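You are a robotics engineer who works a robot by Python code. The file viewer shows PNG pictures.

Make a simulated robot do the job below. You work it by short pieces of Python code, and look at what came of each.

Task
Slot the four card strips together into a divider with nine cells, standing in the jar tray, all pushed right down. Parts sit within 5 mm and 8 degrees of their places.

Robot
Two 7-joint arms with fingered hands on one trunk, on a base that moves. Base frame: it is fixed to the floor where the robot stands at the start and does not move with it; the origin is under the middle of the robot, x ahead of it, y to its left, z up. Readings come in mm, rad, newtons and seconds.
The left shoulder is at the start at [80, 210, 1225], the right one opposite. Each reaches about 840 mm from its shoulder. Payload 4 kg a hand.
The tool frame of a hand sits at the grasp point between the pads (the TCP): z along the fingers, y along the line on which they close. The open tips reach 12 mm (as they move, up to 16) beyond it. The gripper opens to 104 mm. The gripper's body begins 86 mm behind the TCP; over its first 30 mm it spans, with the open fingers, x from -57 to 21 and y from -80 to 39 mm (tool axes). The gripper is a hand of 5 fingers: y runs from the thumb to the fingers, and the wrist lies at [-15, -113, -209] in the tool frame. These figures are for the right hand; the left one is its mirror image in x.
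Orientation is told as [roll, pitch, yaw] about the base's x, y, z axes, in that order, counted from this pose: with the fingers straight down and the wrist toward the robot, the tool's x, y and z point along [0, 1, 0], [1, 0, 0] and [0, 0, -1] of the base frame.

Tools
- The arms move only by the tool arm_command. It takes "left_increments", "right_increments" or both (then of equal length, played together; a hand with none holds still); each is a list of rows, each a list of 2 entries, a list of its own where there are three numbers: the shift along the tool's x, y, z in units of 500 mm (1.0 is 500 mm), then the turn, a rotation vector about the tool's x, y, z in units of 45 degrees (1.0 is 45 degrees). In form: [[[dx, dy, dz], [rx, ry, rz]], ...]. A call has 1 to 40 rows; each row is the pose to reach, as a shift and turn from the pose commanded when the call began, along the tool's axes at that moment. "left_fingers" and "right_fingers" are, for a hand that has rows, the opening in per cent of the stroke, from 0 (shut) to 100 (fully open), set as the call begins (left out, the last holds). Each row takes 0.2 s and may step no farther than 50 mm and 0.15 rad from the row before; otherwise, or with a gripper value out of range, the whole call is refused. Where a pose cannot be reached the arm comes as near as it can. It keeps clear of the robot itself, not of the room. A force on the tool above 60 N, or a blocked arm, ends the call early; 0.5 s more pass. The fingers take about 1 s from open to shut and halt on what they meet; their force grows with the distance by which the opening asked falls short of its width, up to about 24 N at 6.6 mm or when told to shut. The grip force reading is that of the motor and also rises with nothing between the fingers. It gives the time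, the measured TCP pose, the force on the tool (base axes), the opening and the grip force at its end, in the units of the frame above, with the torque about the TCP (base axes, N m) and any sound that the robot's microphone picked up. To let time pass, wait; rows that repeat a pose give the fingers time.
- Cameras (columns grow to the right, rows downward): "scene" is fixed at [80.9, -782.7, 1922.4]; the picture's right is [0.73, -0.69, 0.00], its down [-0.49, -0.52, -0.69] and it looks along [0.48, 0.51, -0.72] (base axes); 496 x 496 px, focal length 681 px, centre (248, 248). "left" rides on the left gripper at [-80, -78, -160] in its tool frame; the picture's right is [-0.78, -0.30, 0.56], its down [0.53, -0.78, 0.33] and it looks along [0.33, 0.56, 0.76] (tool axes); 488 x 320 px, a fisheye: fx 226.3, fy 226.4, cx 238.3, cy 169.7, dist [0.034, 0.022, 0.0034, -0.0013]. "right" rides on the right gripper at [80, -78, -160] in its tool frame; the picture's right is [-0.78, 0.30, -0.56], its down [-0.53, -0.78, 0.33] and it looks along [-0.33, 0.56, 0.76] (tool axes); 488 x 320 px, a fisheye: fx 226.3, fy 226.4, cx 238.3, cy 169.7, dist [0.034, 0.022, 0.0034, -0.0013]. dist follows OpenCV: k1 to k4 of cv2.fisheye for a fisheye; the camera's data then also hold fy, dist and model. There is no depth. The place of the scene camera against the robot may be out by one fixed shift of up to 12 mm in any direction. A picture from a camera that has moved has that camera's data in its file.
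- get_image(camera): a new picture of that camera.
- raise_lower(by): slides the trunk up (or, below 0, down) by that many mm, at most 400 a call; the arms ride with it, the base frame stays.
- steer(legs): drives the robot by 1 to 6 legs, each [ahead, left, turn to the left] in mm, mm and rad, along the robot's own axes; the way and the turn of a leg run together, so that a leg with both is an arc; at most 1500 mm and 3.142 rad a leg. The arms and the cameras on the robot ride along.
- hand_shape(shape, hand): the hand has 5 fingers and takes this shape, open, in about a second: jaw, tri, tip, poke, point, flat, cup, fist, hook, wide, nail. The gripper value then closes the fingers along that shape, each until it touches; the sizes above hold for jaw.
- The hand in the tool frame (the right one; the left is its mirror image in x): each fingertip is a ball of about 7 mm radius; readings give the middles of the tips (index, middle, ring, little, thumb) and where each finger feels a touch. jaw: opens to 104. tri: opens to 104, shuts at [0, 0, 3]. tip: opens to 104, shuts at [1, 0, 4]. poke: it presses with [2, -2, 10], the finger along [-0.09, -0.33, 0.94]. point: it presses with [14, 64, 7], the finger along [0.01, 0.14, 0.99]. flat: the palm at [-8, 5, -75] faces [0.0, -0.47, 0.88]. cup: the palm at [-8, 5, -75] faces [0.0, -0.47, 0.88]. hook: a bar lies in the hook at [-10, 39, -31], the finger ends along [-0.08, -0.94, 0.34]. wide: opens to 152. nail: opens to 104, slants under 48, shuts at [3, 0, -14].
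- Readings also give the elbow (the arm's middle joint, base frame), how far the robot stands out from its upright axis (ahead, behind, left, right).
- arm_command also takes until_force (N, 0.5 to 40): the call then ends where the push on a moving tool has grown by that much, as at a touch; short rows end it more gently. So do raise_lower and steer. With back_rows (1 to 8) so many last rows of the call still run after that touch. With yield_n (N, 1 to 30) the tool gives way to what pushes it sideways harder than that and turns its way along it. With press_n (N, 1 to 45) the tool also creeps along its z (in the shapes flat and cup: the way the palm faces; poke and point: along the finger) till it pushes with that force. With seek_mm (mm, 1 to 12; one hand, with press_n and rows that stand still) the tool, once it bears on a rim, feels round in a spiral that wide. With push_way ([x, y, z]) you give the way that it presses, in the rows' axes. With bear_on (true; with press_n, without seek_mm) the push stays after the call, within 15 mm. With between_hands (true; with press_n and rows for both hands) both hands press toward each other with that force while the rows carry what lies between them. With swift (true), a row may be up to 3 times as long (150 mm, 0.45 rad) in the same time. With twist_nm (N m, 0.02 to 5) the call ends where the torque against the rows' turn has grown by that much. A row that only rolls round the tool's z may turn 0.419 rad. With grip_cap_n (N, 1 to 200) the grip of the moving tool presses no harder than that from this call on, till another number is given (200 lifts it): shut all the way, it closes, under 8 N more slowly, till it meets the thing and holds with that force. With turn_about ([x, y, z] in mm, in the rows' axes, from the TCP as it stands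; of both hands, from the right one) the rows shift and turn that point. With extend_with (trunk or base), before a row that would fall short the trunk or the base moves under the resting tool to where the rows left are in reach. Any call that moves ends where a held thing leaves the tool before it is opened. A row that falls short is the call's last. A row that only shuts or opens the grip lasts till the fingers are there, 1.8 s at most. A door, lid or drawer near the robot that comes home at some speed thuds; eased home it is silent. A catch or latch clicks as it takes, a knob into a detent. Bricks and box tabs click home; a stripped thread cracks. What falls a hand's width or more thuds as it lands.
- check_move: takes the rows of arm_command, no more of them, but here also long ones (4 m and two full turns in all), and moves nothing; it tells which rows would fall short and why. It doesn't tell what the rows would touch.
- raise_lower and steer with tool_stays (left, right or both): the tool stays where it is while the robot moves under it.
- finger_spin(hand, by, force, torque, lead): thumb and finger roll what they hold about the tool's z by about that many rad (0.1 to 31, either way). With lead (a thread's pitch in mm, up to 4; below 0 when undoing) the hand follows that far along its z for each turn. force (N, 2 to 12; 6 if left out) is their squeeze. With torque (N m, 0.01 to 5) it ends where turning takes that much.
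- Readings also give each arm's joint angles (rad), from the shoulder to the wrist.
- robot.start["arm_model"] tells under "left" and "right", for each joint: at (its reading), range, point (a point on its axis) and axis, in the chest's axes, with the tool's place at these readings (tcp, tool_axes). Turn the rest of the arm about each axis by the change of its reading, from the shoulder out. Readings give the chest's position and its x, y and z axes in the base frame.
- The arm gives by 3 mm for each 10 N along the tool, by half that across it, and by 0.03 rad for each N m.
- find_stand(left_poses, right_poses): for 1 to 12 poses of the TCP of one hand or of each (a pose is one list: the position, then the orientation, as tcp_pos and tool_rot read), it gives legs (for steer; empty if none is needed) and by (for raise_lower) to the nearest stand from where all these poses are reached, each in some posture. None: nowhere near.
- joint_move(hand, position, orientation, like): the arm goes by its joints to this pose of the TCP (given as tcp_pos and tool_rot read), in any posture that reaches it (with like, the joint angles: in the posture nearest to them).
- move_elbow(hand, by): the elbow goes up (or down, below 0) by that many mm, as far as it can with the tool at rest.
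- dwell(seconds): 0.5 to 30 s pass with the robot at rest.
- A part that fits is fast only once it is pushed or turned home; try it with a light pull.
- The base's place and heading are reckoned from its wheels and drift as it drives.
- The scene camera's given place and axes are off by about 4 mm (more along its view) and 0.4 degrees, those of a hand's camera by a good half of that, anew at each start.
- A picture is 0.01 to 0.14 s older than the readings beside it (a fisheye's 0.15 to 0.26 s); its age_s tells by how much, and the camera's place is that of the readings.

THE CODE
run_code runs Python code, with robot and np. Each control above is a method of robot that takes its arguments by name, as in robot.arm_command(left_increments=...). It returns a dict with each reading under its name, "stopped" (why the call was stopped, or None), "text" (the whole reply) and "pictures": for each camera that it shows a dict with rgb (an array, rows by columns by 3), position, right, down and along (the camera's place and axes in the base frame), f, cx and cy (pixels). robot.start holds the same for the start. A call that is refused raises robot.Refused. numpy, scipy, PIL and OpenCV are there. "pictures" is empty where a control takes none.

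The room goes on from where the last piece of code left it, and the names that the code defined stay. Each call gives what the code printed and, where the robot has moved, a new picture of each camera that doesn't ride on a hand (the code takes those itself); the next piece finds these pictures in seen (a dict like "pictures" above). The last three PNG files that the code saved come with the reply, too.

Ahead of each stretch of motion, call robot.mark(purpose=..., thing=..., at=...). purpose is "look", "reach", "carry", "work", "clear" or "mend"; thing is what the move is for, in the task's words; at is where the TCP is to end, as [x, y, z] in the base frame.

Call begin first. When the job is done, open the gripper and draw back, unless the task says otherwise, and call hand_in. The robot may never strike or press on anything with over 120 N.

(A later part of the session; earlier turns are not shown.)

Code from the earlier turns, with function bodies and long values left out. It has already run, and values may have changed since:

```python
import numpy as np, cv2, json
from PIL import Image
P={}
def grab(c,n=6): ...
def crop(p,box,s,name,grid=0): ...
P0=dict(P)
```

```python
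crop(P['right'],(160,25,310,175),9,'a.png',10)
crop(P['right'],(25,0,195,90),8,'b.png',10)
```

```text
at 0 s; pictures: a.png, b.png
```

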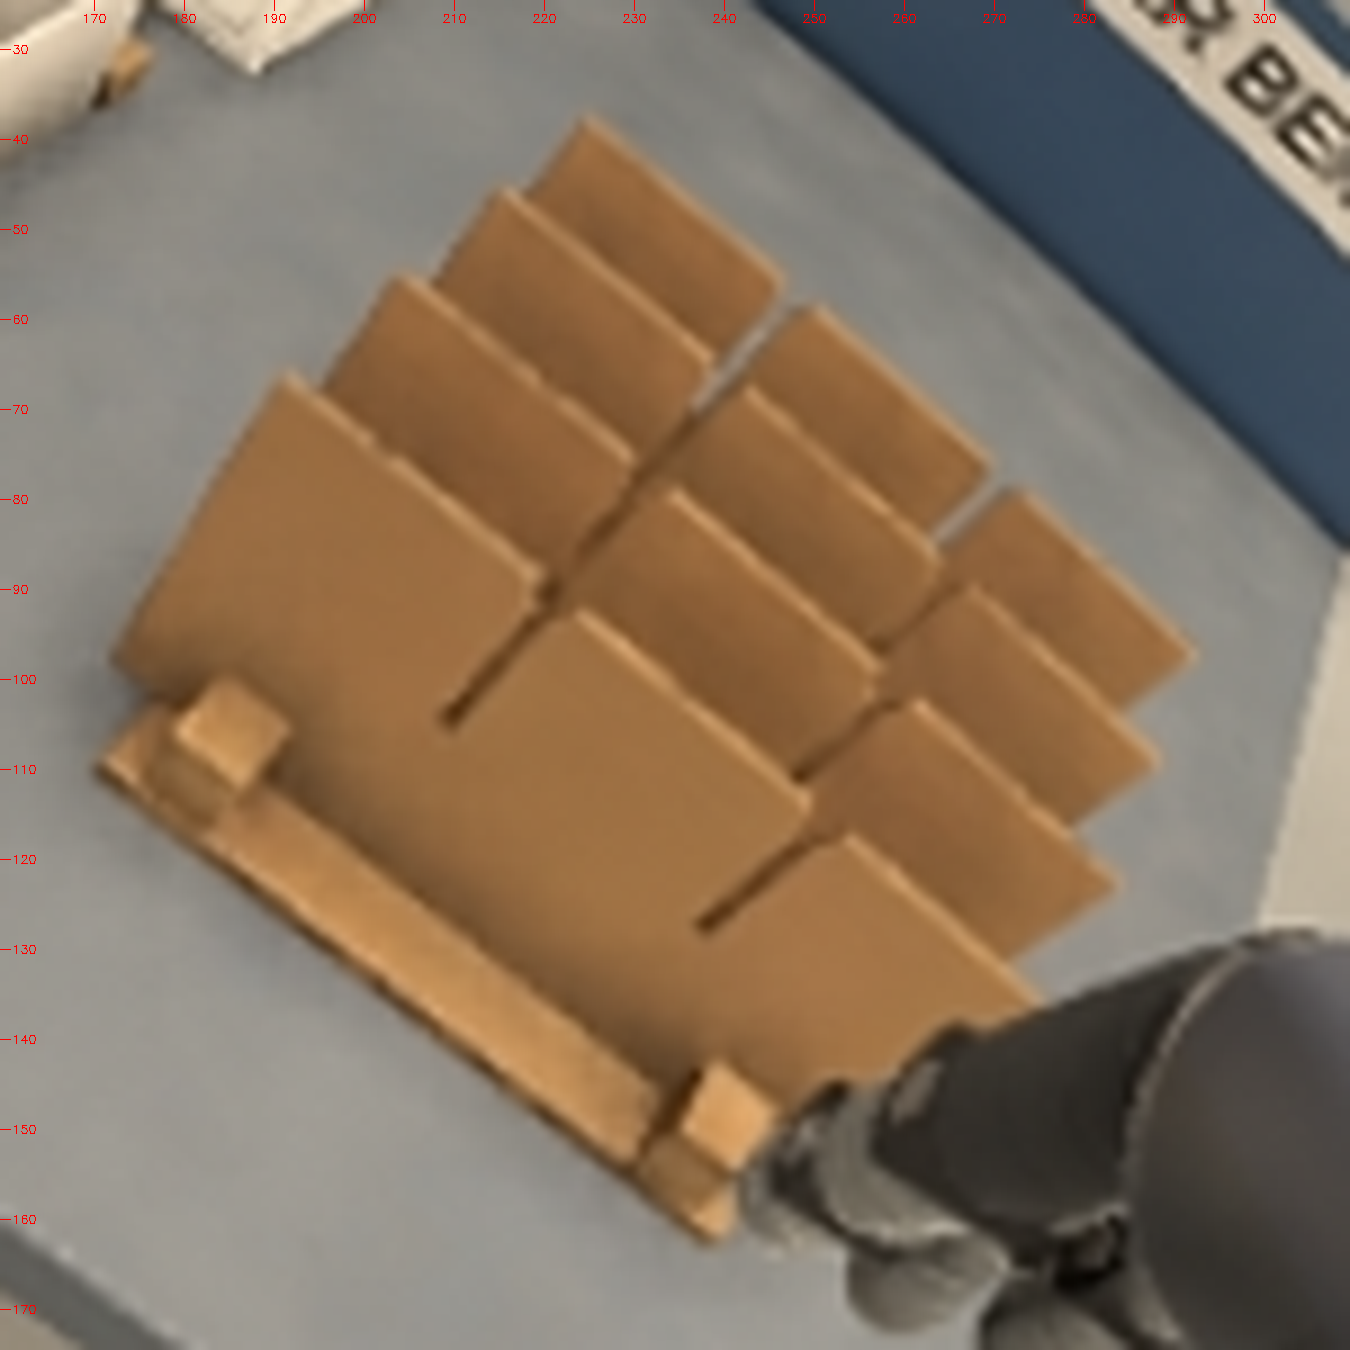

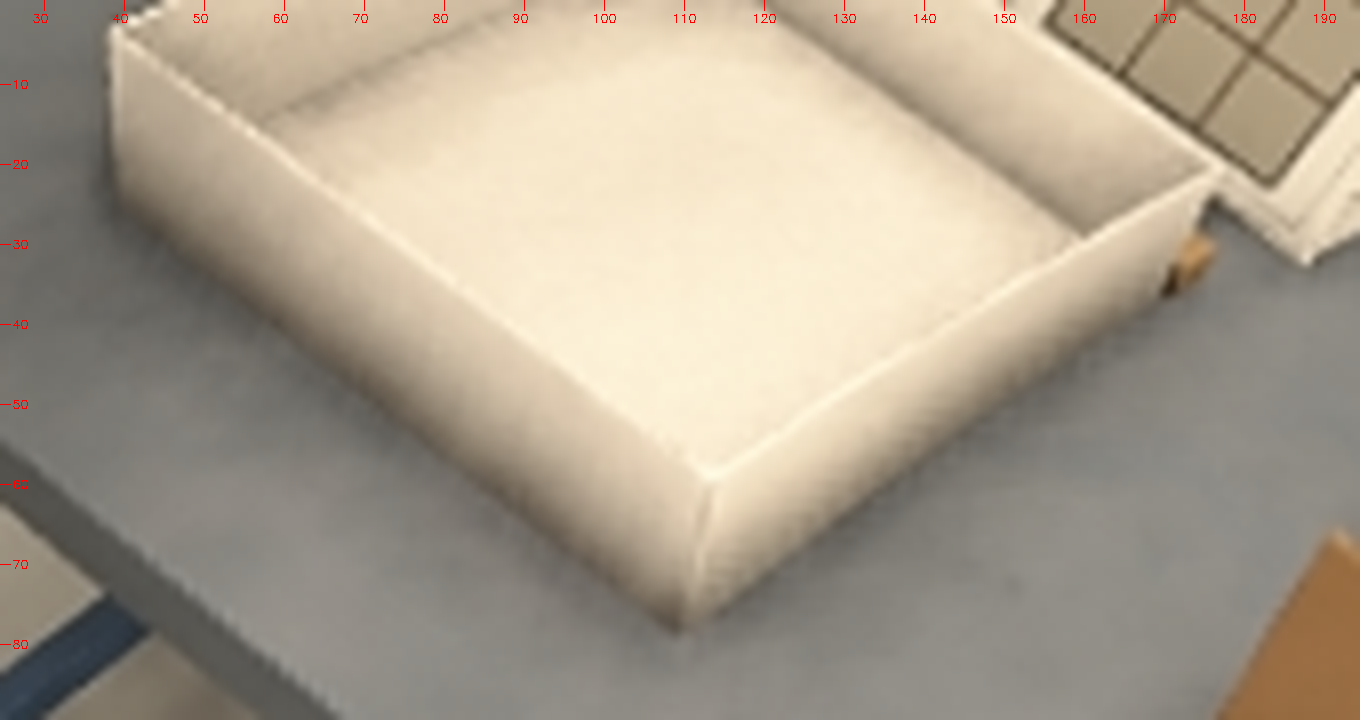

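```python
from scipy.optimize import least_squares
from scipy.spatial.transform import Rotation as Rot
np.set_printoptions(precision=2,suppress=True,linewidth=160)
def camR(p):
    R=np.array([p['right'],p['down'],p['along']],float).T
    U,_,Vt=np.linalg.svd(R); return U@Vt
def proj(p,X):
    X=np.atleast_2d(np.array(X,float)); c=(X-p['position'])@camR(p)
    if p.get('model')=='fisheye':
        r=np.hypot(c[:,0],c[:,1])+1e-12; th=np.arctan2(r,c[:,2]); k=p['dist']
        td=th*(1+k[0]*th**2+k[1]*th**4+k[2]*th**6+k[3]*th**8)
        return np.stack([p['cx']+p['f']*td*c[:,0]/r,p['cy']+p['fy']*td*c[:,1]/r],1)
    return np.stack([p['cx']+p['f']*c[:,0]/c[:,2],p['cy']+p['f']*c[:,1]/c[:,2]],1)
def ray(p,uv):
    u,v=uv
    if p.get('model')=='fisheye':
        a=(u-p['cx'])/p['f']; b=(v-p['cy'])/p['fy']; td=np.hypot(a,b)+1e-12; k=p['dist']; th=td
        for i in range(30): th=td/(1+k[0]*th**2+k[1]*th**4+k[2]*th**6+k[3]*th**8)
        d=np.array([np.sin(th)*a/td,np.sin(th)*b/td,np.cos(th)])
    else:
        d=np.array([(u-p['cx'])/p['f'],(v-p['cy'])/p['f'],1]); d/=np.linalg.norm(d)
    return camR(p)@d
def onz(p,uv,z):
    d=ray(p,uv); return p['position']+d*(z-p['position'][2])/d[2]
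def tri(obs):
    A=np.zeros((3,3)); b=np.zeros(3)
    for p,uv in obs:
        d=ray(p,uv); M=np.eye(3)-np.outer(d,d); A+=M; b+=M@p['position']
    X=np.linalg.solve(A,b); return X,[np.round(proj(p,X)[0]-uv,1) for p,uv in obs]
def cp(o,s): return lambda X,Y: np.array([o[0]+X/s-0.5,o[1]+Y/s-0.5])
st=cp((130,195),8); lt=cp((250,100),8); rt=cp((25,0),8); ss=cp((250,270),8); ls=cp((380,20),8); rs=cp((160,25),9)
O={'T++':dict(scene=st(747,83),left=lt(120,533)),
'T-+':dict(scene=st(101,433),left=lt(390,1256),right=rt(112,30)),
'T+-':dict(scene=st(1263,517),left=lt(780,130),right=rt(1215,168)),
'T--':dict(scene=st(598,925),left=lt(1238,843),right=rt(711,480)),
'B--':dict(scene=st(603,1060),right=rt(685,632)),
'1TL':dict(scene=ss(127,398),left=ls(553,914),right=rs(287,374)),
'2TL':dict(scene=ss(294,288),left=ls(406,738),right=rs(402,275)),
'3TL':dict(scene=ss(455,184),left=ls(262,585),right=rs(505,188)),
'4TL':dict(scene=ss(610,82),left=ls(127,452),right=rs(590,115)),
'2TR':dict(scene=ss(950,890),right=rs(1120,884)),
'3TR':dict(scene=ss(1115,760),right=rs(1160,760)),
'4TR':dict(scene=ss(1272,632),left=ls(714,92),right=rs(1197,655)),
'1BL':dict(left=ls(472,1100),right=rs(110,660)),
'1SL':dict(scene=ss(316,718),left=ls(738,870),right=rs(446,724)),
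'1SR':dict(scene=ss(529,918),right=rs(702,930)),
'2SL':dict(scene=ss(478,596),left=ls(596,717)),
'2SR':dict(scene=ss(692,798),left=ls(797,582)),
'3SL':dict(scene=ss(635,487),left=ls(463,577)),
'3SR':dict(scene=ss(850,682),left=ls(658,446)),
'4SL':dict(scene=ss(787,380),left=ls(333,448)),
'4SR':dict(scene=ss(1005,568),left=ls(521,333)),
}
for k,o in O.items():
    X,e=tri([(P[c],uv) for c,uv in o.items()]); print(k,X,e)
```

```text
T++ [813.78  76.3  892.93] [array([ 0.3, -0.3]), array([0.2, 0.4])]
T-+ [594.95  84.72 902.32] [array([-0.2, -0.6]), array([ 0.5, -0.9]), array([-0.8,  0.5])]
T+- [ 795.46 -141.8   902.23] [array([-0.1, -1.5]), array([0.3, 0.7]), array([0.5, 0.9])]
T-- [ 581.23 -129.32  903.93] [array([-0.1, -0.5]), array([ 0.1, -0.5]), array([-0.3,  0.6])]
B-- [ 575.74 -134.72  861.25] [array([-0.1, -0.5]), array([0.1, 0.5])]
1TL [ 625.64 -252.    953.52] [array([ 0.8, -1.3]), array([0.6, 0.5]), array([-0.6,  0.9])]
2TL [ 675.43 -255.3   953.15] [array([ 0.6, -1.2]), array([0.5, 0.6]), array([-0.2,  0.6])]
3TL [ 725.57 -258.47  953.12] [array([ 0.6, -1.5]), array([0.7, 0.4]), array([-0.4,  0.8])]
4TL [ 775.58 -261.29  953.23] [array([ 0.4, -1.8]), array([0.7, 0.4]), array([-0.3,  0.9])]
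2TR [ 660.08 -460.6   954.32] [array([ 0.2, -2.3]), array([-0.2,  1.8])]
3TR [ 710.63 -463.59  953.78] [array([ 0.1, -2.1]), array([-0.2,  1.6])]
4TR [ 761.89 -466.76  954.11] [array([ 0.5, -2.1]), array([0.4, 0.6]), array([-0.1,  1. ])]
1BL [ 624.75 -251.42  859.93] [array([ 0. , -0.1]), array([-0.1,  0. ])]
1SL [ 619.   -320.27  908.25] [array([ 0.7, -1.7]), array([0.3, 0.5]), array([-0.2,  1.2])]
1SR [ 612.8  -389.44  910.77] [array([ 0.2, -1.3]), array([-0.2,  1.2])]
2SL [ 669.02 -322.98  906.1 ] [array([ 0.6, -0.5]), array([0.3, 0.7])]
2SR [ 663.88 -393.14  906.81] [array([ 0.9, -0.7]), array([0.4, 1. ])]
3SL [ 718.72 -326.48  905.76] [array([ 0.6, -0.6]), array([0.4, 0.7])]
3SR [ 713.64 -396.86  907.24] [array([ 1.1, -1.1]), array([0.6, 1.2])]
4SL [ 769.09 -329.91  906.21] [array([ 0.9, -1. ]), array([0.6, 1.1])]
4SR [ 764.36 -399.92  905.76] [array([ 0.9, -1. ]), array([0.6, 1. ])]
at 0 s; pictures: none, as the robot has not moved
```

```python
def corr(p,d):
    q=dict(p); R=camR(p); R2=R@Rot.from_rotvec(np.radians(d[3:6])).as_matrix()
    q['position']=p['position']+R@d[:3]; q['right'],q['down'],q['along']=R2.T; return q
O2={k:dict(v) for k,v in O.items()}
O2['1TR']=dict(scene=ss(780,1015)); O2['1BR']=dict(scene=ss(735,1250)); O2['2BR']=dict(scene=ss(895,1120)); O2['3BR']=dict(scene=ss(1047,997)); O2['4BR']=dict(scene=ss(1198,882))
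O2['2BL']=dict(left=ls(358,942)); O2['3BL']=dict(left=ls(246,802)); O2['4BL']=dict(left=ls(133,676))
def Rz(a): c,s=np.cos(a),np.sin(a); return np.array([[c,-s,0],[s,c,0],[0,0,1.]])
def pts(x):
    tx,ty,ta,S,zt,z0,rx,ry,ra,pit,L,zs,zb,sp,sz=x[:15]; D={}
    for k,(a,b) in {'++':(1,1),'-+':(-1,1),'+-':(1,-1),'--':(-1,-1)}.items():
        D['T'+k]=np.array([tx,ty,zt])+Rz(np.radians(ta))@[a*S/2,b*S/2,0]; D['B'+k]=D['T'+k]*[1,1,0]+[0,0,z0]
    for i in range(4):
        f=lambda y,z: np.array([rx,ry,z])+Rz(np.radians(ra))@[i*pit,y,0]
        D[f'{i+1}TL']=f(L/2,zs);D[f'{i+1}TR']=f(-L/2,zs);D[f'{i+1}BL']=f(L/2,zb);D[f'{i+1}BR']=f(-L/2,zb);D[f'{i+1}SL']=f(sp,sz);D[f'{i+1}SR']=f(-sp,sz)
    return D
def res(x):
    D=pts(x); C={c:corr(P0[c],x[15+6*i:21+6*i]) for i,c in enumerate(['scene','left','right'])}
    r=[]
    for k,o in O2.items():
        for c,uv in o.items(): r+=list((proj(C[c],D[k])[0]-uv)/0.5)
    r+=list(x[15:21]/[7,7,8,.3,.3,.3])+list(x[21:27]/[2,2,2,.2,.2,.2])+list(x[27:33]/[2,2,2,.2,.2,.2])
    return np.array(r)
x0=np.r_[696,-28,-3.7,218,902,858,618,-356,-4,50,208,953,860,35,906,np.zeros(18)]
s=least_squares(res,x0,loss='soft_l1'); print(s.x[:15]); print(s.x[15:].reshape(3,6)); print(np.std(s.fun))
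xb=s.x
print(robot.find_stand(left_poses=[[696,7,935,0,0,-1.635],[696,-63,935,0,0,-1.635],[696,-63,1060,0,0,-1.635]],right_poses=[[768,-364,935,0,0,-.07],[768,-364,1060,0,0,-.07],[731,-30,935,0,0,-.07],[731,-30,1060,0,0,-.07]]))
```

```text
[ 695.21  -28.31   -3.34  213.16  906.09  854.34  619.85 -353.58   -3.52   50.02  206.2   956.14  861.28   34.98  909.07]
[[ 0.07 -2.31 -2.81  0.12 -0.01 -0.5 ]
 [ 1.24 -0.45  1.35  0.08 -0.12 -0.07]
 [-0.14 -0.2  -1.93  0.01 -0.02  0.14]]
0.6082952917539438
{'stopped': None, 'text': 'legs: [[225.0, 0.0, 0.0]]\nby: 0.0', 'legs': [[225.0, 0.0, 0.0]], 'by': 0.0, 'pictures': {}}
at 0 s; pictures: scene
```

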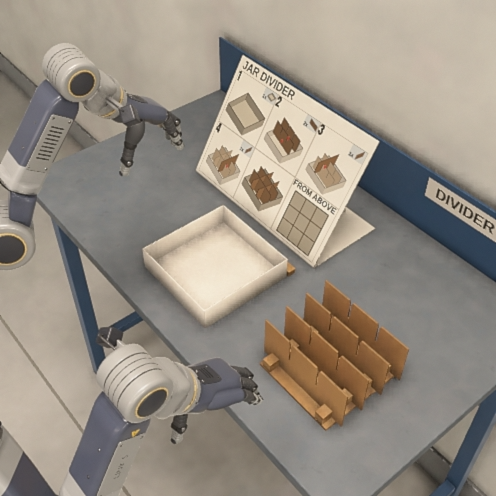

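```python
AM=robot.start['arm_model']
R0=np.array([[0,1,0],[1,0,0],[0,0,-1.]]).T
def rpy2R(r): return Rot.from_euler('xyz',r).as_matrix()@R0
def R2rpy(R): return Rot.from_matrix(R@R0.T).as_euler('xyz')
def fk(h,q,full=False):
    m=AM[h]; R=np.eye(3); t=np.zeros(3); J=[]
    for i in range(7):
        a=np.array(m['axis'][i]); a=a/np.linalg.norm(a); p=np.array(m['point'][i])
        J.append((R@p+t,R@a))
        Ri=Rot.from_rotvec(a*(q[i]-m['at'][i])).as_matrix(); t=R@(p-Ri@p)+t; R=R@Ri
    X=R@np.array(m['tcp'])+t; RR=R@np.array(m['tool_axes']).T
    return (X,RR,J) if full else (X,RR)
def ik(h,X,R,chest,q0=None,w=0.3):
    m=AM[h]; rg=np.array(m['range']); q0=np.array(m['at'] if q0 is None else q0); q0=np.clip(q0,rg[:,0]+1e-3,rg[:,1]-1e-3)
    mid=rg.mean(1); half=(rg[:,1]-rg[:,0])/2
    def f(q):
        x,r=fk(h,q); return np.r_[x-(np.array(X)-chest),200*Rot.from_matrix(r@R.T).as_rotvec(),w*((q-mid)/half)**4*3,0.05*(q-q0)]
    s=least_squares(f,q0,bounds=(rg[:,0],rg[:,1]),max_nfev=80)
    return s.x,np.linalg.norm(s.fun[:6]),np.min(np.minimum(s.x-rg[:,0],rg[:,1]-s.x))
print(fk('left',robot.start['left_joint angles']))
# table edge
for uv in [(40,200),(150,327),(300,489)]: print(onz(corr(P0['scene'],xb[15:21]),uv,854))
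for uv in [(196,171),(315,266)]: print('card bottom',onz(corr(P0['scene'],xb[15:21]),uv,854))
print('card top',tri([(P0['scene'],(242.5,54.5)),(P0['left'],(139,110))]))
for dx in [120,160,200,225]:
  for dz in [0,-80,80]:
    ch=np.array([4+dx,0,1225+dz]); out=[]
    for h,X,r in [('right',[620,-354,935],[0,0,-.06]),('right',[620,-354,1060],[0,0,-.06]),('right',[770,-364,935],[0,0,-.06]),('right',[730,-30,935],[0,0,-.06]),('right',[660,-30,1020],[0,0,-.06]),('left',[696,7,935],[0,0,-1.63]),('left',[696,-63,935],[0,0,-1.63]),('left',[696,-63,1060],[0,0,-1.63])]:
        q,e,mg=ik(h,X,rpy2R(r),ch); out.append(f'{e:5.1f}/{mg:.2f}')
    print(dx,dz,out)
```

```text
(array([603.82,  35.45, -52.88]), array([[ 0.,  1.,  0.],
       [ 1., -0., -0.],
       [-0.,  0., -1.]]))
[540.33 417.85 854.  ]
[503.33 -54.87 854.  ]
[ 482.07 -485.38  854.  ]
card bottom [877.94 252.47 854.  ]
card bottom [ 861.51 -163.11  854.  ]
card top (array([1036.47,  251.88, 1105.78]), [array([-0.5, -1. ]), array([ 0.9, -0.1])])
120 0 ['  0.0/0.54', '  0.0/0.49', '  0.0/0.80', '  0.0/0.67', '  0.0/0.53', '  0.0/0.39', '  0.0/0.53', '  0.0/0.34']
120 -80 ['  0.0/0.52', '  0.0/0.40', '  0.0/0.72', '  0.0/0.59', '  0.0/0.43', '  0.0/0.29', '  0.0/0.41', '  0.0/0.43']
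120 80 ['  0.0/0.70', '  0.0/0.50', '  0.0/0.95', '  0.0/0.78', '  0.0/0.44', '  0.0/0.53', '  0.0/0.53', '  0.0/0.45']
160 0 ['  0.0/0.47', '  0.0/0.44', '  0.0/0.75', '  0.0/0.55', '  0.0/0.51', '  0.0/0.38', '  0.0/0.38', '  0.0/0.38']
160 -80 ['  0.0/0.45', '  0.0/0.44', '  0.0/0.63', '  0.0/0.52', '  0.0/0.34', '  0.0/0.36', '  0.0/0.30', '  0.0/0.32']
160 80 ['  0.0/0.64', '  0.0/0.46', '  0.0/0.89', '  0.0/0.67', '  0.0/0.43', '  0.0/0.50', '  0.0/0.54', '  0.0/0.42']
200 0 ['  0.0/0.36', '  0.0/0.37', '  0.0/0.68', '  0.0/0.41', '  0.0/0.41', '  0.0/0.37', '  0.0/0.34', '  0.0/0.38']
200 -80 ['  0.0/0.38', '  0.0/0.38', '  0.0/0.61', '  0.0/0.56', '  0.0/0.37', '  0.0/0.36', '  0.0/0.42', '  0.0/0.35']
200 80 ['  0.0/0.59', '  0.0/0.38', '  0.0/0.84', '  0.0/0.60', '  0.0/0.34', '  0.0/0.41', '  0.0/0.58', '  0.0/0.43']
225 0 ['  0.0/0.31', '  0.0/0.30', '  0.0/0.63', '  0.0/0.37', '  0.0/0.46', '  0.0/0.36', '  0.0/0.27', '  0.0/0.35']
225 -80 ['  0.0/0.31', '  0.0/0.32', '  0.0/0.58', '  0.0/0.54', '  0.0/0.35', '  0.0/0.43', '  0.0/0.41', '  0.0/0.38']
225 80 ['  0.0/0.57', '  0.0/0.28', '  0.0/0.78', '  0.0/0.56', '  0.0/0.28', '  0.0/0.32', '  0.0/0.45', '  0.0/0.26']
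at 0 s; pictures: none, as the robot has not moved
```

```python
from scipy.spatial.transform import Slerp
def path_ik(h,poses,ch,q0,n=8):
    q=np.array(q0); worst=(0,9); trav=0
    q,e,mg=ik(h,poses[0][0],poses[0][1],ch,q)
    for (Xa,Ra),(Xb,Rb) in zip(poses[:-1],poses[1:]):
        sl=Slerp([0,1],Rot.from_matrix([Ra,Rb]))
        for t in np.linspace(0,1,n+1)[1:]:
            q2,e,mg=ik(h,np.array(Xa)*(1-t)+np.array(Xb)*t,sl(t).as_matrix(),ch,q); trav+=np.abs(q2-q).max(); q=q2
            worst=(max(worst[0],e),min(worst[1],mg))
    return np.round(worst,2),round(trav,2),np.round(q,2)
ch=np.array([154,0,1225.])
def Rx(a): return Rot.from_rotvec([a,0,0]).as_matrix()
def Ry(a): return Rot.from_rotvec([0,a,0]).as_matrix()
for H in [[640,-60,1130],[600,-20,1150]]:
  for name,Rr in [('A',Rx(np.pi/2)@R0),('A pitch-30',Ry(-.5)@Rx(np.pi/2)@R0),('A pitch+30',Ry(.5)@Rx(np.pi/2)@R0),('B',Ry(-np.pi/2)@Rx(np.pi/2)@R0)]:
    Rl=Rr@np.diag([-1,1,-1.])
    H=np.array(H,float)
    print(H,name)
    print('  R',path_ik('right',[([720,-360,1060],rpy2R([0,0,-.06])),(H-[0,27,0],Rr)],ch,AM['right']['at']))
    print('  L',path_ik('left',[([696,7,1060],rpy2R([0,0,-1.63])),(H+[0,27,0],Rl)],ch,AM['left']['at']))
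```

```text
[ 640.  -60. 1130.] A
  R (array([0.01, 0.67]), np.float64(1.45), array([ 0.84,  0.36, -0.67,  1.86,  1.5 , -1.09,  0.64]))
  L (array([0. , 0.6]), np.float64(1.98), array([ 0.51,  0.34, -0.74,  1.9 ,  1.15, -0.78,  0.87]))
[ 640.  -60. 1130.] A pitch-30
  R (array([0.01, 0.68]), np.float64(1.65), array([ 0.4 ,  0.26, -0.16,  1.7 ,  1.77, -1.14, -0.11]))
  L (array([0.  , 0.61]), np.float64(1.76), array([-0.23,  0.23,  0.14,  1.73,  1.59, -0.85, -0.14]))
[ 640.  -60. 1130.] A pitch+30
  R (array([0.  , 0.68]), np.float64(1.42), array([ 1.02,  0.67, -0.96,  1.89,  1.45, -1.15,  1.35]))
  L (array([0.  , 0.59]), np.float64(2.7), array([ 0.61,  0.62, -0.92,  1.93,  1.03, -1.01,  1.65]))
[ 640.  -60. 1130.] B
  R (array([0.  , 0.36]), np.float64(1.9), array([ 0.22,  0.54, -0.03,  1.15,  2.25, -1.65, -1.35]))
  L (array([0.  , 0.51]), np.float64(1.74), array([-0.25,  0.53,  0.28,  1.19,  2.07, -1.49, -1.46]))
[ 600.  -20. 1150.] A
  R (array([0.  , 0.51]), np.float64(1.55), array([ 0.83,  0.26, -0.73,  2.06,  1.34, -1.07,  0.79]))
  L (array([0.  , 0.49]), np.float64(1.99), array([ 0.73,  0.26, -0.8 ,  2.07,  1.19, -0.95,  0.88]))
[ 600.  -20. 1150.] A pitch-30
  R (array([0.01, 0.65]), np.float64(1.66), array([ 0.49,  0.15, -0.35,  1.9 ,  1.7 , -1.03, -0.02]))
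  L (array([0.  , 0.61]), np.float64(1.63), array([ 0.21,  0.14, -0.21,  1.92,  1.61, -0.92, -0.02]))
[ 600.  -20. 1150.] A pitch+30
  R (array([0.01, 0.48]), np.float64(1.54), array([ 1.01,  0.65, -1.02,  2.08,  1.32, -1.13,  1.56]))
  L (array([0.  , 0.47]), np.float64(2.74), array([ 0.87,  0.65, -1.03,  2.1 ,  1.15, -1.08,  1.69]))
[ 600.  -20. 1150.] B
  R (array([0.  , 0.47]), np.float64(1.99), array([ 0.05,  0.41,  0.1 ,  1.41,  2.19, -1.54, -1.28]))
  L (array([0.  , 0.52]), np.float64(1.78), array([-0.15,  0.41,  0.23,  1.42,  2.12, -1.48, -1.32]))
at 0 s; pictures: none, as the robot has not moved
```

```python
def show(r,keys=None):
    print('stopped:',r.get('stopped'))
    print('\n'.join(l for l in r['text'].split('\n') if not keys or any(k in l for k in keys)))
robot.mark(purpose='reach',thing='card strips in the rack',at=[543,-371,1053])
r=robot.steer(legs=[[150,0,0]]); show(r); last=r
P1={c:grab(c) for c in ['left','right']}
for c in P1:
    print({k:v for k,v in P1[c].items() if k!='rgb'})
    crop(P1[c],(0,0,488,320),3,f'{c}1.png',20)
```

```text
stopped: None
time_s: 2.0
left_tcp_pos: [761.1, 30.1, 1168.0]
left_tool_rot: [0.001, 0.005, -0.004]
left_wrist_force: [-0.4, -0.2, 0.5]
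left_wrist_torque: [-0.02, 0.0, -0.01]
left_gripper_width: 103.8
left_gripper_force: 0.0
left_shape: jaw
left_fingertips: [[-5.8, 58.1, 3.1], [11.6, 59.2, 3.8], [28.0, 60.3, 0.0], [42.4, 57.1, -19.4], [-0.5, -59.3, 2.3]]
left_joint angles: [-0.475, 1.309, 0.173, 1.213, -0.408, -1.862, 0.126]
left_elbow: [481.7, 75.6, 1127.6]
right_tcp_pos: [542.0, -371.5, 1052.1]
right_tool_rot: [0.002, 0.005, -0.003]
right_wrist_force: [0.2, -0.5, 0.4]
right_wrist_torque: [0.01, -0.03, 0.0]
right_gripper_width: 103.4
right_gripper_force: 0.0
right_shape: jaw
right_fingertips: [[5.0, 58.2, 2.9], [-11.0, 58.5, 3.4], [-28.0, 58.5, 0.7], [-43.1, 57.1, -18.6], [-0.1, -58.9, 2.3]]
right_joint angles: [1.141, 0.74, -0.485, 2.091, 0.801, -2.014, -0.047]
right_elbow: [295.1, -385.5, 991.3]
trunk travel left (down, up): [-600.0, 240.0]
robot x, y, heading: [152.7, 1.2, -0.009]
stands out: [688.0, 270.0, 295.0, 460.0]
chest position: [153.3, 0.1, 1225.0]
chest axes: [[1.0, -0.0034, -0.0038], [0.0034, 1.0, 0.0013], [0.0038, -0.0013, 1.0]]
{'position': array([ 682.5,  -50.1, 1328.6]), 'right': array([-0.3 , -0.77, -0.56]), 'down': array([-0.78,  0.54, -0.33]), 'along': array([ 0.55,  0.33, -0.76]), 'f': 226.3, 'cx': 238.3, 'cy': 169.7, 'fy': 226.4, 'dist': array([ 0.03,  0.02,  0.  , -0.  ]), 'model': 'fisheye', 'age_s': 0.209}
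{'position': array([ 465.3, -290.8, 1214. ]), 'right': array([ 0.3 , -0.78,  0.55]), 'down': array([-0.78, -0.53, -0.33]), 'along': array([ 0.55, -0.33, -0.77]), 'f': 226.3, 'cx': 238.3, 'cy': 169.7, 'fy': 226.4, 'dist': array([ 0.03,  0.02,  0.  , -0.  ]), 'model': 'fisheye', 'age_s': 0.244}
at 2 s; pictures: scene, left1.png, right1.png
```

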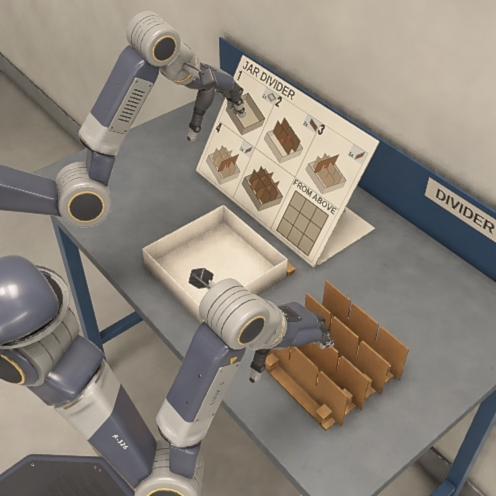

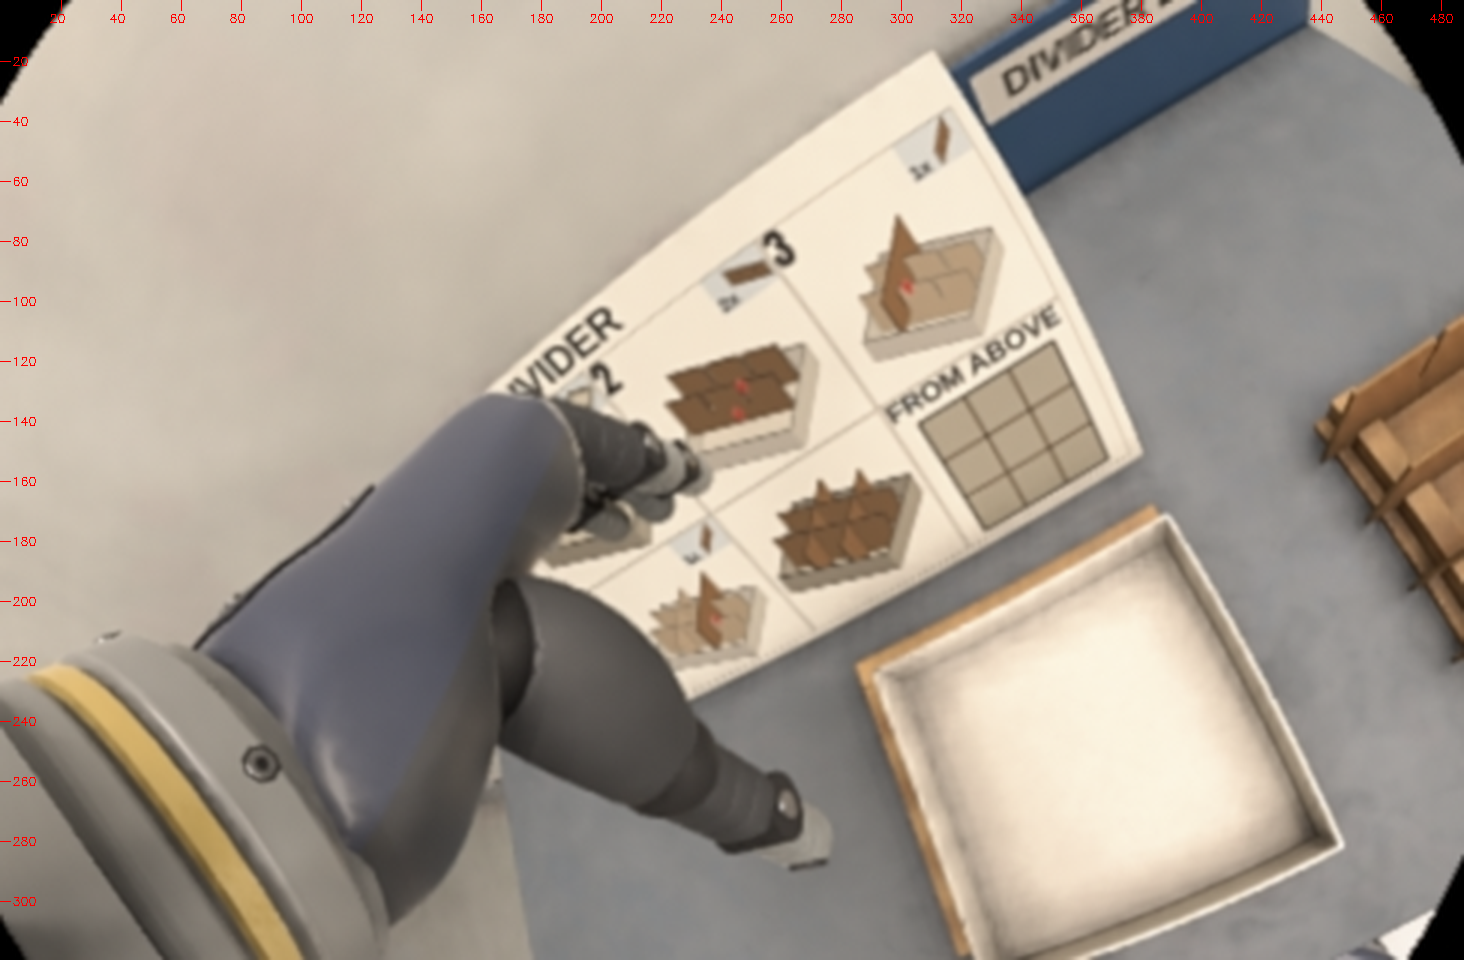

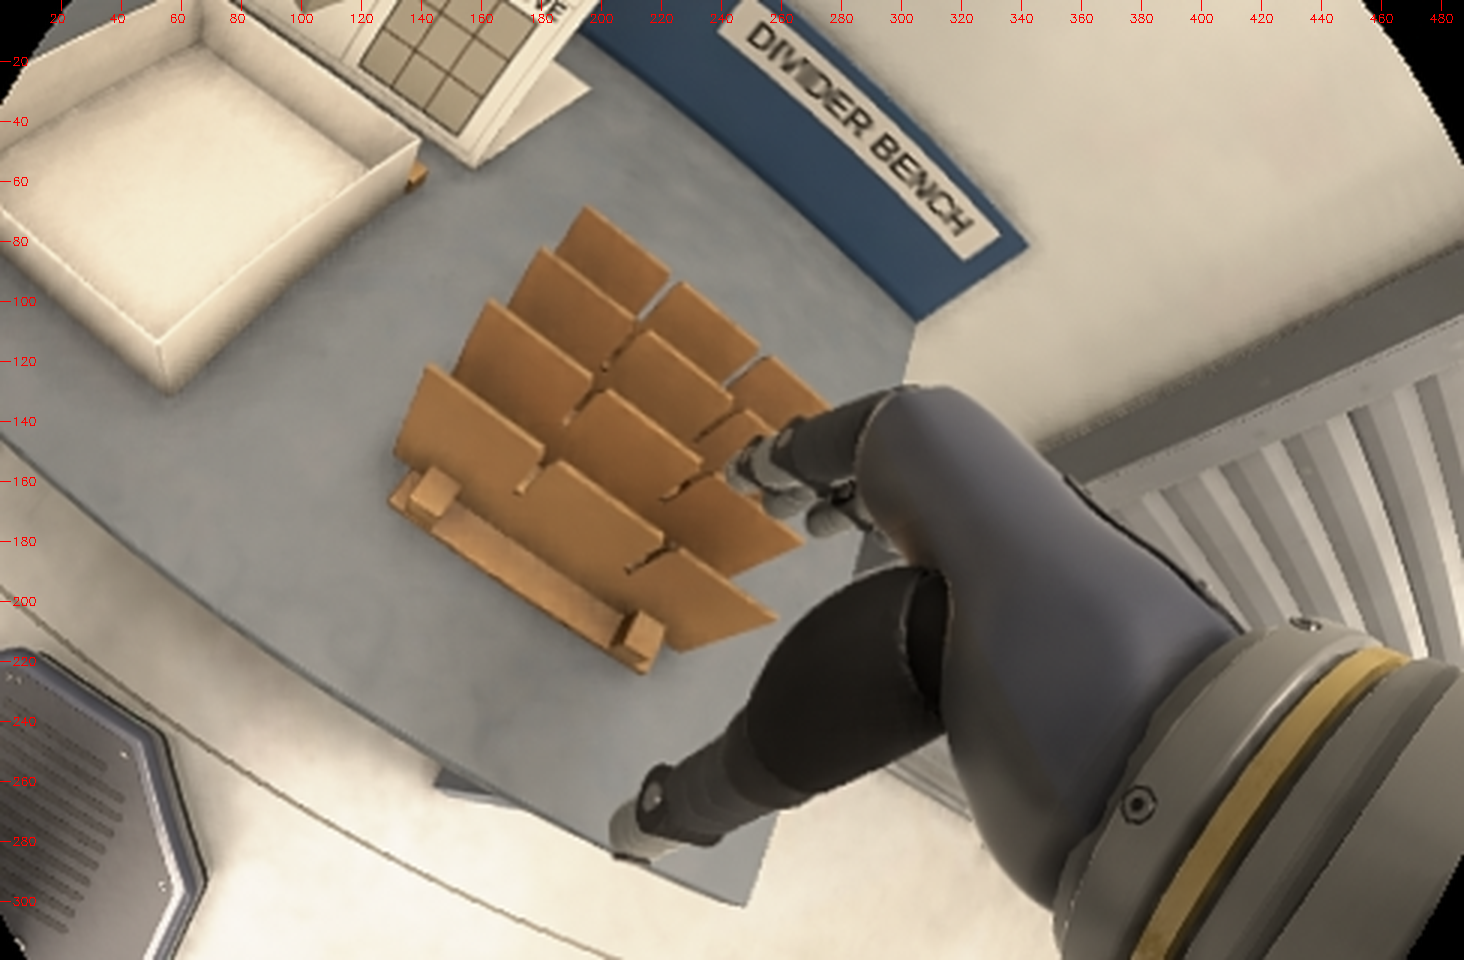

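```python
from scipy.ndimage import map_coordinates, gaussian_filter
V={}   # name -> value
PR={}  # name -> (mean, sigma)
def addp(n,v,sig,mean=None):
    v=np.atleast_1d(np.array(v,float)); V[n]=v.copy(); PR[n]=(v.copy() if mean is None else np.atleast_1d(np.array(mean,float)),np.ones_like(v)*sig)
addp('c_scene',xb[15:21],np.array([7,7,8,.4,.4,.4]),np.zeros(6))
addp('c_left',xb[21:27],np.array([2,2,2.5,.2,.2,.2]),np.zeros(6))
addp('c_right',xb[27:33],np.array([2,2,2.5,.2,.2,.2]),np.zeros(6))
addp('drift',[0,0,0],np.array([2,2,.3]))
addp('tray',[695.2,-28.3,906,-3.4],np.array([20,20,20,3]))   # centre of rim, yaw deg
addp('traydim',[214,3,50],np.array([4,.5,4]))
addp('sdim',[206,4,95],np.array([3,.5,3]))
addp('rack',[619.85,-353.6,908.6,-3.5],np.array([20,20,20,3]))
for i in range(4): addp(f'r{i}',np.zeros(6),np.array([.7,1.5,.2,.05,.7,.3]))
VIEWS=[]
def addview(name,cam,p,objs,pre=False,reading=None):
    if cam!='scene': addp('v_'+name,np.zeros(6),np.array([.5,.5,.5,.1,.1,.1]))
    v=dict(name=name,cam=cam,p=p,objs=objs,pre=pre or cam=='scene',reading=reading,mask=None)
    v['img']=p['rgb'].astype(np.float32)
    VIEWS[:]=[w for w in VIEWS if w['name']!=name]+[v]; return v
def vcam(v,V):
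    q=corr(v['p'],V['c_'+v['cam']])
    if v['cam']!='scene': q=corr(q,V['v_'+v['name']])
    if v['pre']:
        R=Rz(np.radians(V['drift'][2])); q['position']=R@q['position']+np.r_[V['drift'][:2],0]
        for k in ['right','down','along']: q[k]=R@q[k]
    return q
def d6(d): return d[:3],Rot.from_rotvec(np.radians(d[3:6])).as_matrix()
# strip frame: x normal, y length, z toward slots, origin in the middle
def opose(o,V,v=None):
    if o=='tray': return V['tray'][:3],Rz(np.radians(V['tray'][3]))
    if o[0]=='r':
        R=Rz(np.radians(V['rack'][3])); t,r=d6(V[o]); return V['rack'][:3]+R@(t+[50*int(o[1]),0,0]),R@r
    return OP[o](V,v)
OP={}
def boxedges(lo,hi):
    E=[]
    for ax in range(3):
        a,b=[i for i in range(3) if i!=ax]
        for sa in (0,1):
            for sb in (0,1):
                p=np.zeros(3); p[a]=(lo,hi)[sa][a]; p[b]=(lo,hi)[sb][b]; q=p.copy(); p[ax]=lo[ax]; q[ax]=hi[ax]
                n1=np.zeros(3); n1[a]=2*sa-1; n2=np.zeros(3); n2[b]=2*sb-1; E.append((p,q,n1,n2))
    return E
def oboxes(o,V):
    if o=='tray':
        S,w,h=V['traydim']; s=S/2
        return [([-s,-s,-h],[-s+w,s,0]),([s-w,-s,-h],[s,s,0]),([-s,-s,-h],[s,-s+w,0]),([-s,s-w,-h],[s,s,0]),([-s,-s,-h],[s,s,-h+3])]
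    L,t,H=V['sdim']; return [([-t/2,-L/2,-H/2],[t/2,L/2,H/2])]
def oedges(o,V):
    if o=='tray':
        S,w,h=V['traydim']; s=S/2
        E=[e for e in boxedges([-s,-s,-h],[s,s,0]) if max(e[0][2],e[1][2])>-1]
        for p,q,n1,n2 in boxedges([-s+w,-s+w,-h],[s-w,s-w,0]):
            if min(p[2],q[2])>-1: E.append((p,q,n1*[-1,-1,1],n2*[-1,-1,1]))
        return E
    return boxedges(*oboxes(o,V)[0])
def hit(C,X,objs,V,v,t0,t1,grow=0):
    out=np.zeros(len(X),bool); D=X-C; n=np.linalg.norm(D,axis=1)
    for o in objs:
        t,R=opose(o,V,v); c=(C-t)@R; d=(D/n[:,None])@R; d=np.where(np.abs(d)<1e-9,1e-9,d)
        for lo,hi in oboxes(o,V):
            a=(np.array(lo)-grow-c)/d; b=(np.array(hi)+grow-c)/d
            tn=np.minimum(a,b).max(1); tf=np.maximum(a,b).min(1)
            out|=(tn<tf)&(tn<n+t1)&(tn>n+t0)
    return out
HM=np.array([(195,290),(198,262),(222,244),(236,236),(243,214),(268,192),(250,178),(236,160),(245,141),(300,122),(330,128),(488,215),(488,320),(345,320),(315,258),(240,290)])
def handmask(v):
    m=np.zeros(v['img'].shape[:2],np.uint8)
    if v['cam']!='scene':
        poly=v.get('poly',HM).copy()
        if v['cam']=='left': poly[:,0]=480-poly[:,0]; poly[poly[:,0]<0,0]=0
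        cv2.fillPoly(m,[poly.astype(np.int32)],1)
        m|=cv2.dilate((v['img'].max(2)<12).astype(np.uint8),np.ones((9,9),np.uint8))
    for poly in v.get('extra',[]): cv2.fillPoly(m,[np.array(poly,np.int32)],1)
    return m
def chroma(im): return (im[...,0]-im[...,2])/(im[...,0]+im[...,2]+20)
def measure(v,rng=2.5):
    c=vcam(v,V); m=handmask(v); M=[]; Hh,Ww=m.shape
    lum=v['img'].mean(2); chh=chroma(v['img']); ss_=np.arange(-rng-1,rng+1.01,.25)
    strips=[o for o in v['objs'] if o!='tray']
    for o in v['objs']:
        if o in v.get('skip',[]): continue
        t,R=opose(o,V,v); cl=(c['position']-t)@R
        for ei,(p,q,n1,n2) in enumerate(oedges(o,V)):
            f1=(cl-p)@n1>0; f2=(cl-p)@n2>0
            if not(f1 or f2): continue
            sil=f1!=f2; inner=(o=='tray' and ei>=8)
            if o=='tray' and not sil and not inner: continue
            if o!='tray' and not sil: continue
            n=int(np.linalg.norm(q-p)/5)
            if n<3: continue
            ts=(np.arange(n)+.5)/n; ts=ts[1:-1]; Xl=p+ts[:,None]*(q-p)
            ok=np.ones(len(ts),bool)
            if o!='tray':
                if min(p[2],q[2])>0: ok&=np.abs(np.abs(Xl[:,1])-35)>9
                if o[0]=='r': ok&=Xl[:,2]>-40
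            X=t+Xl@R.T; uv=proj(c,X); tg=proj(c,X+R@(q-p)*1e-3)-uv; tg/=np.linalg.norm(tg,axis=1)[:,None]; nn=np.stack([-tg[:,1],tg[:,0]],1)
            outw=(n1+n2) if sil else (n1 if abs(n1[2])<.5 else n2)*1.0-np.array([0,0,1.])
            if sil: outw=(n1+n2)
            sg=np.sign(((proj(c,X+R@outw*.5)-uv)*nn).sum(1)); nn*=sg[:,None]
            ok&=~hit(c['position'],X,v['objs'],V,v,-1e5,-6)
            ok&=~hit(c['position'],X,[k for k in v['objs'] if k!=o],V,v,-1e5,-6,grow=3)
            behind=hit(c['position'],X,[k for k in strips if k!=o],V,v,-6,1e5,grow=4)
            ok&=(uv[:,0]>5)&(uv[:,0]<Ww-6)&(uv[:,1]>5)&(uv[:,1]<Hh-6)
            for i in np.where(ok)[0]:
                if m[int(uv[i,1]),int(uv[i,0])]: continue
                pts_=uv[i]+ss_[:,None]*nn[i]
                def prof(im): return np.mean([map_coordinates(im,[pts_[:,1]+k*tg[i,1],pts_[:,0]+k*tg[i,0]],order=1) for k in (-1,0,1)],0)
                if o=='tray':
                    if behind[i] or (inner and sil): continue
                    pr=prof(lum); thr=8 if inner else 18
                else:
                    if behind[i]: continue
                    pr=prof(chh); thr=.05
                    if pr[-3:].mean()>.17: continue
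                g=pr[:-4]-pr[4:]; j=np.argmax(g)
                if g[j]<thr or j==0 or j==len(g)-1: continue
                w=np.clip(g-.6*g[j],0,None); w[np.abs(np.arange(len(g))-j)>5]=0
                s_=(w*ss_[2:-2]).sum()/w.sum()
                M.append((o,ei,ts[i],uv[i]+s_*nn[i],nn[i]))
    v['M']=M; G={}
    for o in set(x[0] for x in M):
        L_=[x for x in M if x[0]==o]; G[o]=[np.array([x[k] for x in L_]) for k in (1,2,3,4)]
    v['G']=G
def vres(v,V):
    c=vcam(v,V); r=[]
    for o,(ei,ts,uv,nn) in sorted(v['G'].items()):
        t,R=opose(o,V,v); E=EC.get(('t' if o=='tray' else 's',tuple(V['traydim' if o=='tray' else 'sdim'])))
        if E is None:
            e=oedges(o,V); E=(np.array([x[0] for x in e]),np.array([x[1] for x in e])); EC[('t' if o=='tray' else 's',tuple(V['traydim' if o=='tray' else 'sdim']))]=E
        Xl=E[0][ei]+ts[:,None]*(E[1][ei]-E[0][ei]); r.append(((proj(c,t+Xl@R.T)-uv)*nn).sum(1)+V[('bt_' if o=='tray' else 'bs_')+v['cam']][0])
    for o,Xl,uv in v.get('pts',[]):
        t,R=opose(o,V,v); Xl=Xl(V) if callable(Xl) else np.array(Xl,float); r.append((proj(c,t+R@Xl)[0]-uv)*2)
    return np.concatenate(r) if r else np.zeros(0)
EC={}
for c in ['scene','left','right']: addp('bt_'+c,[0.1],.2); addp('bs_'+c,[0.1],.2)
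def fit(views=None,free=None,iters=3,rng=2.5,sig=0.7,remeasure=None):
    views=VIEWS if views is None else [v for v in VIEWS if v['name'] in views]
    names=list(V) if free is None else free
    for it in range(iters):
        for v in views:
            if remeasure is None or v['name'] in remeasure or 'G' not in v: measure(v,rng if it==0 else min(rng,2.0))
        sz=np.cumsum([0]+[len(V[n]) for n in names])
        def un(x):
            W=dict(V); W.update({n:x[sz[i]:sz[i+1]] for i,n in enumerate(names)}); return W
        def f(x):
            W=un(x); r=np.concatenate([vres(v,W) for v in views]); r=r/np.sqrt(np.sqrt(1+(r/.4)**2))/sig
            return np.r_[r,np.concatenate([(W[n]-PR[n][0])/PR[n][1] for n in names])]
        s=least_squares(f,np.concatenate([V[n] for n in names]),max_nfev=8,x_scale=np.concatenate([PR[n][1] for n in names]).clip(0,2))
        V.update({k:np.array(x) for k,x in un(s.x).items()}); EC.clear()
    cov=np.linalg.inv(s.jac.T@s.jac); sd=np.sqrt(np.diag(cov)); SD.update({n:sd[sz[i]:sz[i+1]] for i,n in enumerate(names)})
    for v in views:
        r=vres(v,V); print(v['name'],len(r),'rms',np.round(np.sqrt(np.mean(r**2)),2) if len(r) else None,end=' | ')
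    print()
SD={}
def pv(*names):
    for n in names: print(n,V[n],'+-',SD.get(n))
def overlay(name,box,s,fn,dots=True):
    v=[w for w in VIEWS if w['name']==name][0]; a=crop(v['p'],box,s,fn,10); c=vcam(v,V)
    T=lambda uv: tuple(np.round((np.array(uv)-box[:2]+.5)*s).astype(int).tolist())
    for o in v['objs']:
        t,R=opose(o,V,v); E=[(e[0],e[1]) for e in oedges(o,V)]
        for p,q in E:
            X=t+(p+np.linspace(0,1,max(3,int(np.linalg.norm(q-p)/3)))[:,None]*(q-p))@R.T; ok=~hit(c['position'],X,v['objs'],V,v,-1e5,-2)
            for uv in proj(c,X)[ok]: cv2.circle(a,T(uv),1,(0,0,255),-1)
    if dots:
        for x in v.get('M',[]): cv2.circle(a,T(x[3]),2,(255,0,0),-1)
    Image.fromarray(a).save(fn)
ALL=['tray','r0','r1','r2','r3']
addview('s0','scene',P0['scene'],ALL); addview('l0','left',P0['left'],ALL,True); addview('r0','right',P0['right'],ALL,True)
addview('l1','left',P1['left'],ALL); addview('r1','right',P1['right'],ALL)
import time; t=time.time(); fit(rng=3.5); print(time.time()-t)
pv('c_scene','c_left','c_right','drift','tray','traydim','sdim','rack','r0','r1','r2','r3',*[n for n in V if n[0]=='b'])
overlay('r1',(0,0,290,230),5,'a.png'); overlay('l1',(270,90,488,320),6,'b.png'); overlay('s0',(130,195,420,440),5,'c.png')
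```

```text
s0 298 rms 0.17 | l0 309 rms 0.3 | r0 115 rms 0.66 | l1 283 rms 0.34 | r1 179 rms 0.78 | 
15.090315818786621
c_scene [-0.19 -1.57 -3.68  0.16 -0.   -0.38] +- [4.32 3.91 4.3  0.16 0.17 0.17]
c_left [ 0.29 -0.47  1.17  0.05 -0.17  0.17] +- [1.71 1.64 1.83 0.15 0.15 0.14]
c_right [-0.17  0.31 -1.2  -0.04 -0.22 -0.01] +- [1.61 1.67 1.84 0.16 0.14 0.14]
drift [ 1.52 -0.52  0.11] +- [1.08 1.28 0.1 ]
tray [697.37 -26.53 905.48  -3.43] +- [1.94 1.86 2.52 0.17]
traydim [213.59   2.9   50.  ] +- [1.04 0.36 4.  ]
sdim [205.09   3.93  94.92] +- [1.11 0.46 2.99]
rack [ 623.52 -352.42  902.01   -3.26] +- [1.94 1.97 2.79 0.25]
r0 [-0.08  0.15  0.01 -0.    0.03  0.05] +- [0.5  0.82 0.2  0.05 0.42 0.2 ]
r1 [ 0.    0.03 -0.   -0.   -0.15  0.04] +- [0.45 0.78 0.2  0.05 0.49 0.21]
r2 [ 0.11  0.01 -0.01  0.   -0.25 -0.06] +- [0.44 0.79 0.2  0.05 0.46 0.21]
r3 [-0.03 -0.17  0.    0.    0.15 -0.  ] +- [0.5  0.83 0.2  0.05 0.42 0.19]
bt_scene [0.43] +- [0.09]
bs_scene [-0.02] +- [0.14]
bt_left [0.51] +- [0.1]
bs_left [0.02] +- [0.14]
bt_right [-0.43] +- [0.13]
bs_right [0.21] +- [0.16]
at 2 s; pictures: a.png, b.png, c.png
```

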